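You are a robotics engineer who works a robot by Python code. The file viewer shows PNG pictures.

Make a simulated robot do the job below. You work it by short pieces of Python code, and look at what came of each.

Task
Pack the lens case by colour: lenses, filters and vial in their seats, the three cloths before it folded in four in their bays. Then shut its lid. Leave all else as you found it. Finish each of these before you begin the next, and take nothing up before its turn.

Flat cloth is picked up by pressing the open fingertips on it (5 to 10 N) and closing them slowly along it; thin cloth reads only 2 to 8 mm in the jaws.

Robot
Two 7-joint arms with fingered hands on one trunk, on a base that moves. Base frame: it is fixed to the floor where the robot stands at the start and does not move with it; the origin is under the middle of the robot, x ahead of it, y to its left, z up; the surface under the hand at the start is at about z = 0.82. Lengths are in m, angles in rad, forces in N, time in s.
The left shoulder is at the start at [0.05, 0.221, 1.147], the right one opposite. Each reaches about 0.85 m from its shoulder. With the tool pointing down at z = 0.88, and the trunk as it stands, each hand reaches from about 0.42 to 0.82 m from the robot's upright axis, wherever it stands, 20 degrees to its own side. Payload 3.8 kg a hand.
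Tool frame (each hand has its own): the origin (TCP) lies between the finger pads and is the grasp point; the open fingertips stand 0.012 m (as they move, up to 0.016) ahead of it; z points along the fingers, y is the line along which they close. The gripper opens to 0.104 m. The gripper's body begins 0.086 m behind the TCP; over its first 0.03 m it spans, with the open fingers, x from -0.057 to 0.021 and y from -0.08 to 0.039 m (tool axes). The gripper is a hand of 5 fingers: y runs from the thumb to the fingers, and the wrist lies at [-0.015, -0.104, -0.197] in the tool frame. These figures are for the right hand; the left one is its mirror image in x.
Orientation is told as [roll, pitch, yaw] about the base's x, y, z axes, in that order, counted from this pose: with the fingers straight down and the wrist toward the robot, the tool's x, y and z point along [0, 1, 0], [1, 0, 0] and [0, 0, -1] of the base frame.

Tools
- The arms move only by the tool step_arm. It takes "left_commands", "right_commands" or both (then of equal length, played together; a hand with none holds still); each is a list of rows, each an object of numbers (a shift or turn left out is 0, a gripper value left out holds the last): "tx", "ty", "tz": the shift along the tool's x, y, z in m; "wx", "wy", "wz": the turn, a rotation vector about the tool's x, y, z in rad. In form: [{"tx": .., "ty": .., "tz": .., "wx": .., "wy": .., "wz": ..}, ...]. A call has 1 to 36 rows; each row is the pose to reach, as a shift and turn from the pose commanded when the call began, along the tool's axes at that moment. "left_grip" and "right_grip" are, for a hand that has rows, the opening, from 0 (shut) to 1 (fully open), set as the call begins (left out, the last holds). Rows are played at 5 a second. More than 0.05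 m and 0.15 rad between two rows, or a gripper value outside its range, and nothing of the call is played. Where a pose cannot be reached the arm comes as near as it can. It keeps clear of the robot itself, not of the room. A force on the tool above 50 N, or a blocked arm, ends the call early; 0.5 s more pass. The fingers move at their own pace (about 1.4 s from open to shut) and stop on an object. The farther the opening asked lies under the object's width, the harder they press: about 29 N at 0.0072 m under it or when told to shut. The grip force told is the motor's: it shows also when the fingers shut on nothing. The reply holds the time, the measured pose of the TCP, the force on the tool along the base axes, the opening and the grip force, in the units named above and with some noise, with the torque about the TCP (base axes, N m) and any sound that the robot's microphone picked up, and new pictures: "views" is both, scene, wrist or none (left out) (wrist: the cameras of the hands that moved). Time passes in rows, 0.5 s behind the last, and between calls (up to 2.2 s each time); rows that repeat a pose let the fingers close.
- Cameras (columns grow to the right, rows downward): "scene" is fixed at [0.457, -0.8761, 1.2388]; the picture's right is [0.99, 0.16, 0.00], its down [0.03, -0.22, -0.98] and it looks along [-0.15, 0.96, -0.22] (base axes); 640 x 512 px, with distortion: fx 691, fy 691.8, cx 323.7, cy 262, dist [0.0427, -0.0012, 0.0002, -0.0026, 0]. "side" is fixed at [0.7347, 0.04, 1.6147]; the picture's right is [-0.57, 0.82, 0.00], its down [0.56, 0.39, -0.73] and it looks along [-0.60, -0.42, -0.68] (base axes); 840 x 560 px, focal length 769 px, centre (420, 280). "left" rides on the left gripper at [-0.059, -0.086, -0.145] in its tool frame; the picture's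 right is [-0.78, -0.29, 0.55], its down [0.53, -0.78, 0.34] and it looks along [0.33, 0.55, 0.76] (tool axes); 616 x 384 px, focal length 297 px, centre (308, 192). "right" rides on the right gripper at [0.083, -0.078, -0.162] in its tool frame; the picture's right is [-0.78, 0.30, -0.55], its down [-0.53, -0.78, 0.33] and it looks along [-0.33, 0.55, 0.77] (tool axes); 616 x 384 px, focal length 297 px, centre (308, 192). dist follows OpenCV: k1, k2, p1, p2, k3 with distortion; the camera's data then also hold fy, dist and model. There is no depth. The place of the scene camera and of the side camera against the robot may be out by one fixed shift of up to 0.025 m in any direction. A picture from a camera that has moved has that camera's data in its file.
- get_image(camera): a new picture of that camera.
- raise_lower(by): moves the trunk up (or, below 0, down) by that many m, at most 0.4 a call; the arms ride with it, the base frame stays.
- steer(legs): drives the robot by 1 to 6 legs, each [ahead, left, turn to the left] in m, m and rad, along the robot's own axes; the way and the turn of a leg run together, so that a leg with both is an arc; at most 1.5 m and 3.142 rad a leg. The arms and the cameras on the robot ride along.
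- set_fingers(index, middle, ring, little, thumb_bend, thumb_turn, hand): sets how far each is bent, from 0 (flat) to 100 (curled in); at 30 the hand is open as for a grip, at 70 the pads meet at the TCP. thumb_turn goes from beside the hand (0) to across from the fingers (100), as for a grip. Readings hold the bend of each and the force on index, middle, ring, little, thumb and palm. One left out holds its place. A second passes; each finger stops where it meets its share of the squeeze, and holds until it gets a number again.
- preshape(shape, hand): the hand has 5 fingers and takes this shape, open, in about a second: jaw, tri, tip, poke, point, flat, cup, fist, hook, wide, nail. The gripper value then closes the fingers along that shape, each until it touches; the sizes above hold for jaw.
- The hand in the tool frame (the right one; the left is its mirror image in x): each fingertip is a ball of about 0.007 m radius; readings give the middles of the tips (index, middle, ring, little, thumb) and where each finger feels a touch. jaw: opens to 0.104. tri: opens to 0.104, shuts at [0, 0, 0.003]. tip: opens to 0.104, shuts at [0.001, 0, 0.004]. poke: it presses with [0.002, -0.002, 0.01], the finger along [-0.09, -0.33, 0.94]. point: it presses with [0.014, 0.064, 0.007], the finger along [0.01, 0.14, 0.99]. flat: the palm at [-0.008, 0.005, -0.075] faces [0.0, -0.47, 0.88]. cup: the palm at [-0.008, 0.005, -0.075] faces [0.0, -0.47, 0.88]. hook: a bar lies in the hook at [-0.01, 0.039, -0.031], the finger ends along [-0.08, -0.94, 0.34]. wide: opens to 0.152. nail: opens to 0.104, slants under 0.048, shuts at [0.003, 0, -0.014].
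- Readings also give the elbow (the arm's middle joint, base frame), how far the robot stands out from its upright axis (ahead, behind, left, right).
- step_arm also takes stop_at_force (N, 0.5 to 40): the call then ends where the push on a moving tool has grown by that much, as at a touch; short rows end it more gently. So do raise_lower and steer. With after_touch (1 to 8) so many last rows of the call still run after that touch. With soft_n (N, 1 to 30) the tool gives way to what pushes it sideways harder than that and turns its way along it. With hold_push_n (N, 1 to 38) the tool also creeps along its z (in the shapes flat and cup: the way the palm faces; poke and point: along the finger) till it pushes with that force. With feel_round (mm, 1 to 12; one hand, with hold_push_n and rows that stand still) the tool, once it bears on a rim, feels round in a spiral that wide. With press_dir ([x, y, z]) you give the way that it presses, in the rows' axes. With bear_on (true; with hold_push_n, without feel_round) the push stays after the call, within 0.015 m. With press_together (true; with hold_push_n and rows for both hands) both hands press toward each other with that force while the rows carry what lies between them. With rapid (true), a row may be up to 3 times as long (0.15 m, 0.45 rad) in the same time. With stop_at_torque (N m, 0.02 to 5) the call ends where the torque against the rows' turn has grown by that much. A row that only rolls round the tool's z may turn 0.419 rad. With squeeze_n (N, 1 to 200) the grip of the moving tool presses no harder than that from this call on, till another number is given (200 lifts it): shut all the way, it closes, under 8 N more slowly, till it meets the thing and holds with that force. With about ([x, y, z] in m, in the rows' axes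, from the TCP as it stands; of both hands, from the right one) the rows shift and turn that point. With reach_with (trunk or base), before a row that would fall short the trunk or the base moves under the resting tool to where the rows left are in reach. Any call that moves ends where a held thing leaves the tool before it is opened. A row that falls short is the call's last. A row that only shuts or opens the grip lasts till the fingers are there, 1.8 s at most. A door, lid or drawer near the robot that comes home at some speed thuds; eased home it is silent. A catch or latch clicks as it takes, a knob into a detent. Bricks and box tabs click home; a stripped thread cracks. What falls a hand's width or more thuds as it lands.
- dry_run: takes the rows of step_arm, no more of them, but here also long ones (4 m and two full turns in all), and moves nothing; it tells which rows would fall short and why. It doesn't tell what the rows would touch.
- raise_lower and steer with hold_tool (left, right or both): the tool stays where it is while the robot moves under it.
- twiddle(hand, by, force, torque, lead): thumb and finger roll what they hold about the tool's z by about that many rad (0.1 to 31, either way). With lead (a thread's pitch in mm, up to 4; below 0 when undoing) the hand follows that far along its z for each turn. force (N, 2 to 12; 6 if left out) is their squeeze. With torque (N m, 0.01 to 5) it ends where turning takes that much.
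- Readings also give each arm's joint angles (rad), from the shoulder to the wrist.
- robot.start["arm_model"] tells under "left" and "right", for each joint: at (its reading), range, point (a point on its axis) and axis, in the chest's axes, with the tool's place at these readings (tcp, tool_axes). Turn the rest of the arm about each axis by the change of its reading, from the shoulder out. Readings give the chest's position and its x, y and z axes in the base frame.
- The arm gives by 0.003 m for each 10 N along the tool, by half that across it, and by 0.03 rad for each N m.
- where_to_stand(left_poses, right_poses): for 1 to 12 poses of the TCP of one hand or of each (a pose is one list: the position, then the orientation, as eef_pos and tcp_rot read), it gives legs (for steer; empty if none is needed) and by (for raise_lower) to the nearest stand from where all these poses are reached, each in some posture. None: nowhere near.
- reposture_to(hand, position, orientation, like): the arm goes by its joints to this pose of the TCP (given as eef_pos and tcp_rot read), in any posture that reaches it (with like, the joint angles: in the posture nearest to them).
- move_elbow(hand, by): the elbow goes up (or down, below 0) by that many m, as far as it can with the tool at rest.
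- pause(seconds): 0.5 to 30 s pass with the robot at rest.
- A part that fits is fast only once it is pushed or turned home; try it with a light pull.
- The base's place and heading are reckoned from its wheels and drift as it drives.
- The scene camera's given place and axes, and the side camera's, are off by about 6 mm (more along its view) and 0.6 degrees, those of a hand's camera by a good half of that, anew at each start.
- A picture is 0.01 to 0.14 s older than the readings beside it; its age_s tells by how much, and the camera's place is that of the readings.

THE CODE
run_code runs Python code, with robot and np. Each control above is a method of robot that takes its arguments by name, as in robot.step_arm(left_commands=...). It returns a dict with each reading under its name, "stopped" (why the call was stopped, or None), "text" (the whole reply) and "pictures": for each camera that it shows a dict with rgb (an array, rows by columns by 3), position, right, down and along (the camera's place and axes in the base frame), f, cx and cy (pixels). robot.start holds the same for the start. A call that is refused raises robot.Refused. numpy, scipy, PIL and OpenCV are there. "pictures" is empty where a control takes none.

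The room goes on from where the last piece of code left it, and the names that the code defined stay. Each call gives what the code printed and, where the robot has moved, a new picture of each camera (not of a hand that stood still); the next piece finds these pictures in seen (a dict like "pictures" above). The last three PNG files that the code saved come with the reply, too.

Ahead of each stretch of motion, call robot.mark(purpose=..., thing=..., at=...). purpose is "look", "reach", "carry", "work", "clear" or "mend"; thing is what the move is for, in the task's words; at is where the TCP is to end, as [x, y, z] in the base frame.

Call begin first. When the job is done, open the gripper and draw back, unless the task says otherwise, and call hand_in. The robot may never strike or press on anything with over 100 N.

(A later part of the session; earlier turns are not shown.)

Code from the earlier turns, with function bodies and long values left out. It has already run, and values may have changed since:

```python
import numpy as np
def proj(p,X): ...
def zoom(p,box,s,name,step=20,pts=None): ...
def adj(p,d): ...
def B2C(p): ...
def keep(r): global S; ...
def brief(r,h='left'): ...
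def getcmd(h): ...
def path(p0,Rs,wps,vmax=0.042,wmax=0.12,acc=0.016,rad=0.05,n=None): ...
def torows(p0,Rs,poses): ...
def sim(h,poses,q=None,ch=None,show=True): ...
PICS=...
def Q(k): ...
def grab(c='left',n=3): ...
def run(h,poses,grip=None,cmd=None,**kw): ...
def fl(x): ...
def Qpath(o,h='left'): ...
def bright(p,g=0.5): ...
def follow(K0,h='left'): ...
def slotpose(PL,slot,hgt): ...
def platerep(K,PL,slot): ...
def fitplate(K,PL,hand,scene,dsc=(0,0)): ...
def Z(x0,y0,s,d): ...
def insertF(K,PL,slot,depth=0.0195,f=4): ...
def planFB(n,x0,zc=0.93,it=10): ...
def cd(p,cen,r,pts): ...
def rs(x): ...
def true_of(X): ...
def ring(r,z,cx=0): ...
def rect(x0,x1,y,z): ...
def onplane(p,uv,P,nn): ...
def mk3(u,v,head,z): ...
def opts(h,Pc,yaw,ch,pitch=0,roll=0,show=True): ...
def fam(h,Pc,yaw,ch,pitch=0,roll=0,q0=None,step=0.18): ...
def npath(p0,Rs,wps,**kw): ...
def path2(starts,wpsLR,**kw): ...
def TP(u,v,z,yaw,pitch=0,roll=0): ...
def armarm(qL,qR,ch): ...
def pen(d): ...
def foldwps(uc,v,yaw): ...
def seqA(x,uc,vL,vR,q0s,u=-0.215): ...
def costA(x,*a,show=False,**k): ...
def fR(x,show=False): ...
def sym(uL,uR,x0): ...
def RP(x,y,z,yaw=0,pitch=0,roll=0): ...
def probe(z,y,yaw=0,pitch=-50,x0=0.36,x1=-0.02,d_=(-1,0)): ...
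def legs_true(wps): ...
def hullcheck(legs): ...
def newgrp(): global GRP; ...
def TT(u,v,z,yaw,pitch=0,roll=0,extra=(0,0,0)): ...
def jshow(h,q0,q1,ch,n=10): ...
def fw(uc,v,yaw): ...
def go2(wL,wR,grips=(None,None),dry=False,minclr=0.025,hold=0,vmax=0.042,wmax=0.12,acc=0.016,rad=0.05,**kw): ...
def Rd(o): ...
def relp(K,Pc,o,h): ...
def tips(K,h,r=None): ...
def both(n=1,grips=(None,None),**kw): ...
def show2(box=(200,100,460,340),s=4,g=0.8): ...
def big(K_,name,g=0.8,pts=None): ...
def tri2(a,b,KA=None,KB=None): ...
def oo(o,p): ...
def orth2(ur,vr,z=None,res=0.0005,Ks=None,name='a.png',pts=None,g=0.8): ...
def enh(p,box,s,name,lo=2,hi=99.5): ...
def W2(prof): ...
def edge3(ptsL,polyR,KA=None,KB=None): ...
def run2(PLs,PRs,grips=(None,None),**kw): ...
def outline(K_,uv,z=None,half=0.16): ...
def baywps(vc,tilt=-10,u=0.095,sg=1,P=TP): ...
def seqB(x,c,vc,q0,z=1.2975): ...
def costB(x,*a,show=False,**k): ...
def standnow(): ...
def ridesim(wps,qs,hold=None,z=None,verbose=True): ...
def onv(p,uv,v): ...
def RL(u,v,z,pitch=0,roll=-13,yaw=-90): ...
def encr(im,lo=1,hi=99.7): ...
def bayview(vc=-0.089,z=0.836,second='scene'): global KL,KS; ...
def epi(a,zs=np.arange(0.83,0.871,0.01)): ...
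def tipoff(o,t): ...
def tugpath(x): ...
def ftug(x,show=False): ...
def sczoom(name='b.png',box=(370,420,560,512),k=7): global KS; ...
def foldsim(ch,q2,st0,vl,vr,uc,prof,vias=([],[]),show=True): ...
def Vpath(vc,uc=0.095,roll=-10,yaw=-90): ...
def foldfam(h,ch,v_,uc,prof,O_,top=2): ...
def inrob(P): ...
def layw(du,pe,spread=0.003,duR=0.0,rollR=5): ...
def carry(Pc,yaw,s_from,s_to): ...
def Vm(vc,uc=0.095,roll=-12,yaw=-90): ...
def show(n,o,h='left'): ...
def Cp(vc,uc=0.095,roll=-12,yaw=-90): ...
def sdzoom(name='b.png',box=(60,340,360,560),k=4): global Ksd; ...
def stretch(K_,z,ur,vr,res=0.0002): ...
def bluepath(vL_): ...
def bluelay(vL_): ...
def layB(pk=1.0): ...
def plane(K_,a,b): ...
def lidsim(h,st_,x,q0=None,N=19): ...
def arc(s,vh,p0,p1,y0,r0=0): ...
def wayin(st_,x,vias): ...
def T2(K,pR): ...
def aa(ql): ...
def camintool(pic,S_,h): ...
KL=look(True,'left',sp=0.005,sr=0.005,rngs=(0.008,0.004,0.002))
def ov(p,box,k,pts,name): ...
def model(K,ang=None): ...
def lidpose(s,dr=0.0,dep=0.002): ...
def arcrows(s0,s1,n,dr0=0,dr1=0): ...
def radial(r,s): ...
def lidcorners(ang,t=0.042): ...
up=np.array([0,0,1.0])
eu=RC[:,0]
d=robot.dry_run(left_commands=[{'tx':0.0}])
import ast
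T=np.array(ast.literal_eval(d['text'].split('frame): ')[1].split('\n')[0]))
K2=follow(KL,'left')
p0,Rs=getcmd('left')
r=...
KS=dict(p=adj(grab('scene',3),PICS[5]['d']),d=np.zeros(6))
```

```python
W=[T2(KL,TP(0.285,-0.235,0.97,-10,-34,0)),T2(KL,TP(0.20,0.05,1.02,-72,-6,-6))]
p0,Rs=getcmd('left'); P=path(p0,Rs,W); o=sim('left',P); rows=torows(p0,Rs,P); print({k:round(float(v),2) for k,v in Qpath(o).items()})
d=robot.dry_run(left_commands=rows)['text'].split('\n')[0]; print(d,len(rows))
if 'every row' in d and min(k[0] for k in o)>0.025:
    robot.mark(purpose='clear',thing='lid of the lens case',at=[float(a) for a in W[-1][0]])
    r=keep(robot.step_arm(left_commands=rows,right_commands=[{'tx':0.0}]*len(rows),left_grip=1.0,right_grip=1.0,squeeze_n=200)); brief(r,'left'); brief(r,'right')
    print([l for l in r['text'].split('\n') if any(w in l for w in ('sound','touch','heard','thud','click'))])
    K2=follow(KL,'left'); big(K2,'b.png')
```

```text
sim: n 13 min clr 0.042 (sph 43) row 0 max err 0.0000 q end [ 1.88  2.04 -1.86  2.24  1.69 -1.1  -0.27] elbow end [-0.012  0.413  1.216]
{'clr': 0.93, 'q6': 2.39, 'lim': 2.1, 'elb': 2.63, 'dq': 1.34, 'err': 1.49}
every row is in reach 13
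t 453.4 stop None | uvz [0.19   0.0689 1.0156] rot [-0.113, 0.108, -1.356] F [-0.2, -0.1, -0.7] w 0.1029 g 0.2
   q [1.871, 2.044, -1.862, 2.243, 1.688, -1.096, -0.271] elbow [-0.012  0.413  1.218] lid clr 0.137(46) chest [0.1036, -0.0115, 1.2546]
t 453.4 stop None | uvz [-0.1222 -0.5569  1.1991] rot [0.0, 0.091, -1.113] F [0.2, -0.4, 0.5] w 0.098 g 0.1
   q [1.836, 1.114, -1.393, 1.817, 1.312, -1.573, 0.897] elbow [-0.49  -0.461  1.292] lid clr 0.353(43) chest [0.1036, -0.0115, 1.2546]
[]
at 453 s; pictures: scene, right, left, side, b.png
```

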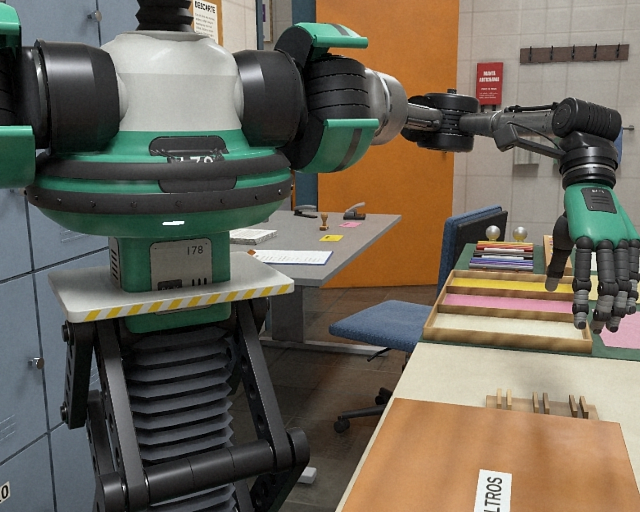

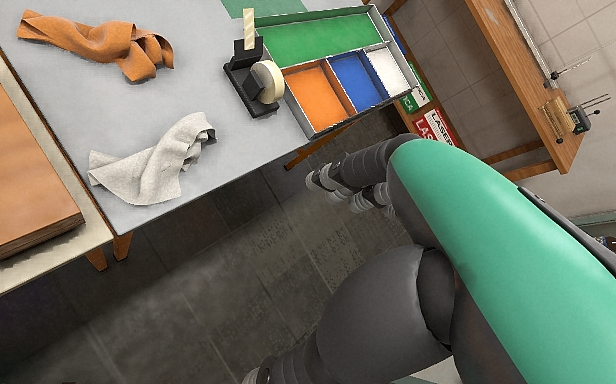

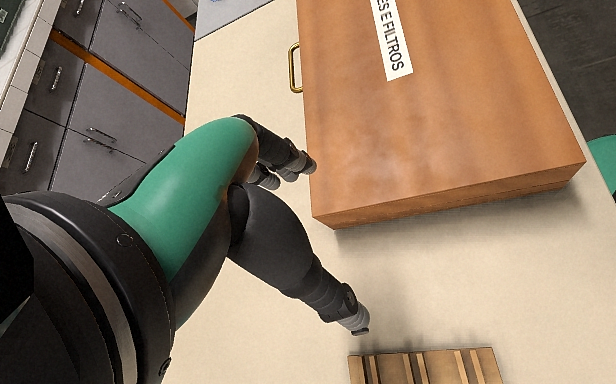

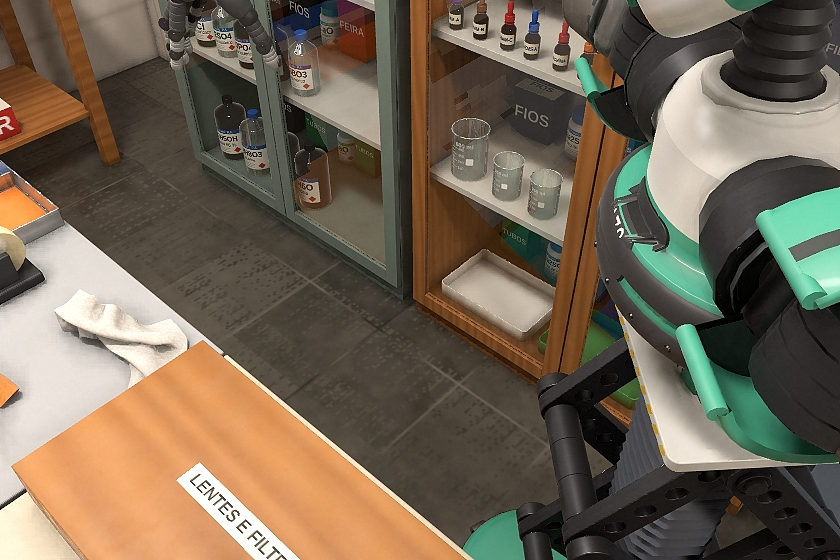

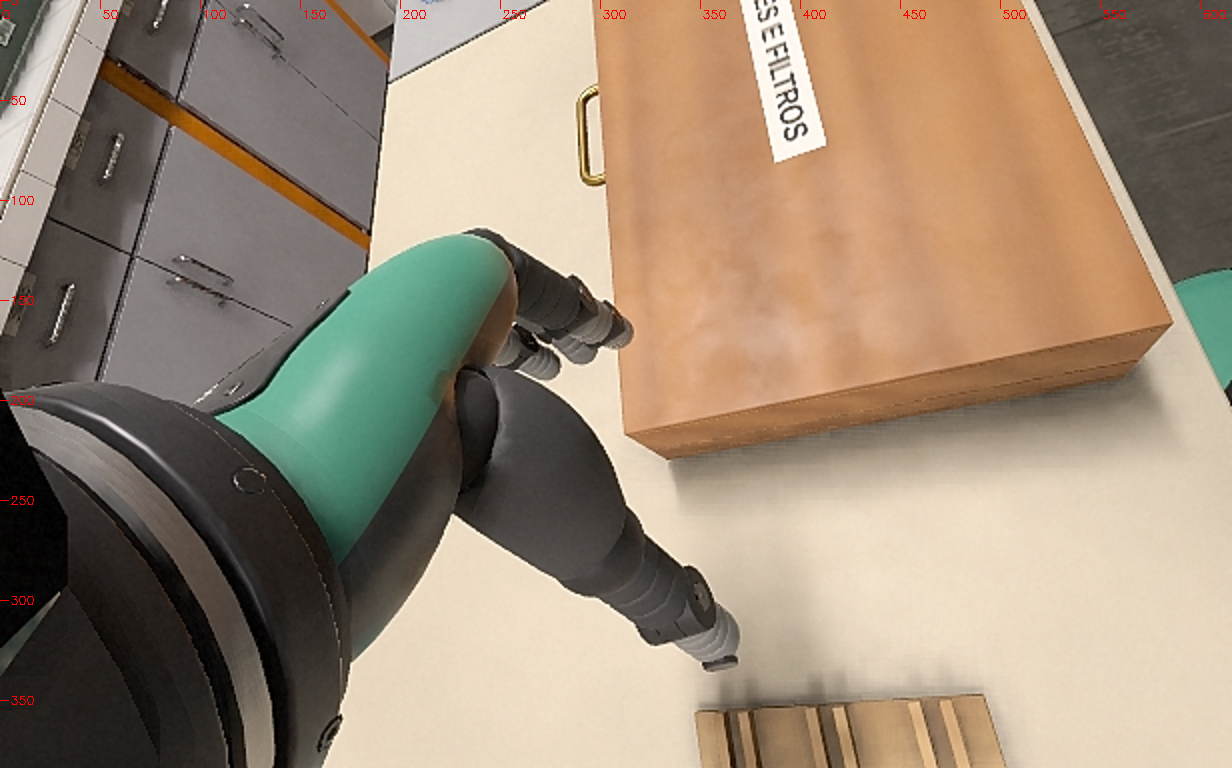

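```python
p=grab('left',3); zoom(bright(p,0.7),(300,140,600,250),5,'a.png',50)
KS=dict(p=adj(grab('scene',3),PICS[5]['d']),d=np.zeros(6)); print(np.round(proj(Q(KS),lidcorners(0))[:2],1),'seen (394,398) (619.5,423)')
```

```text
[[394.1 398.9]
 [621.6 425. ]] seen (394,398) (619.5,423)
at 453 s; pictures: a.png
```

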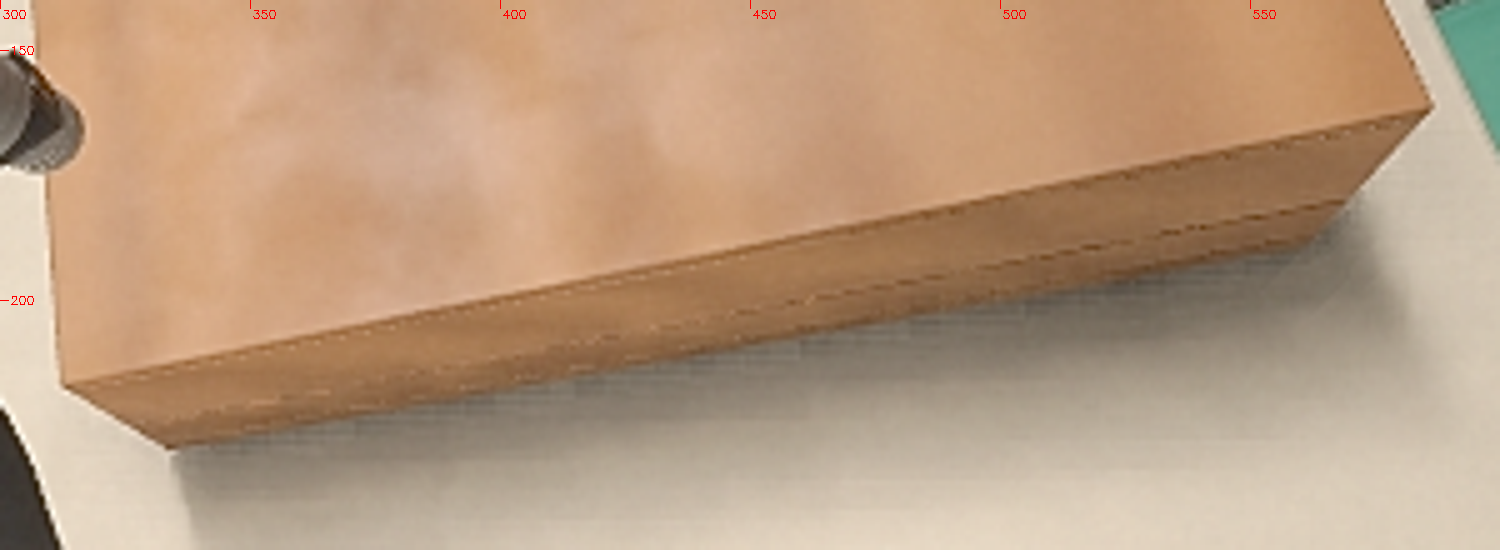

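Request:
hand_in()

```text
Handed in.
```

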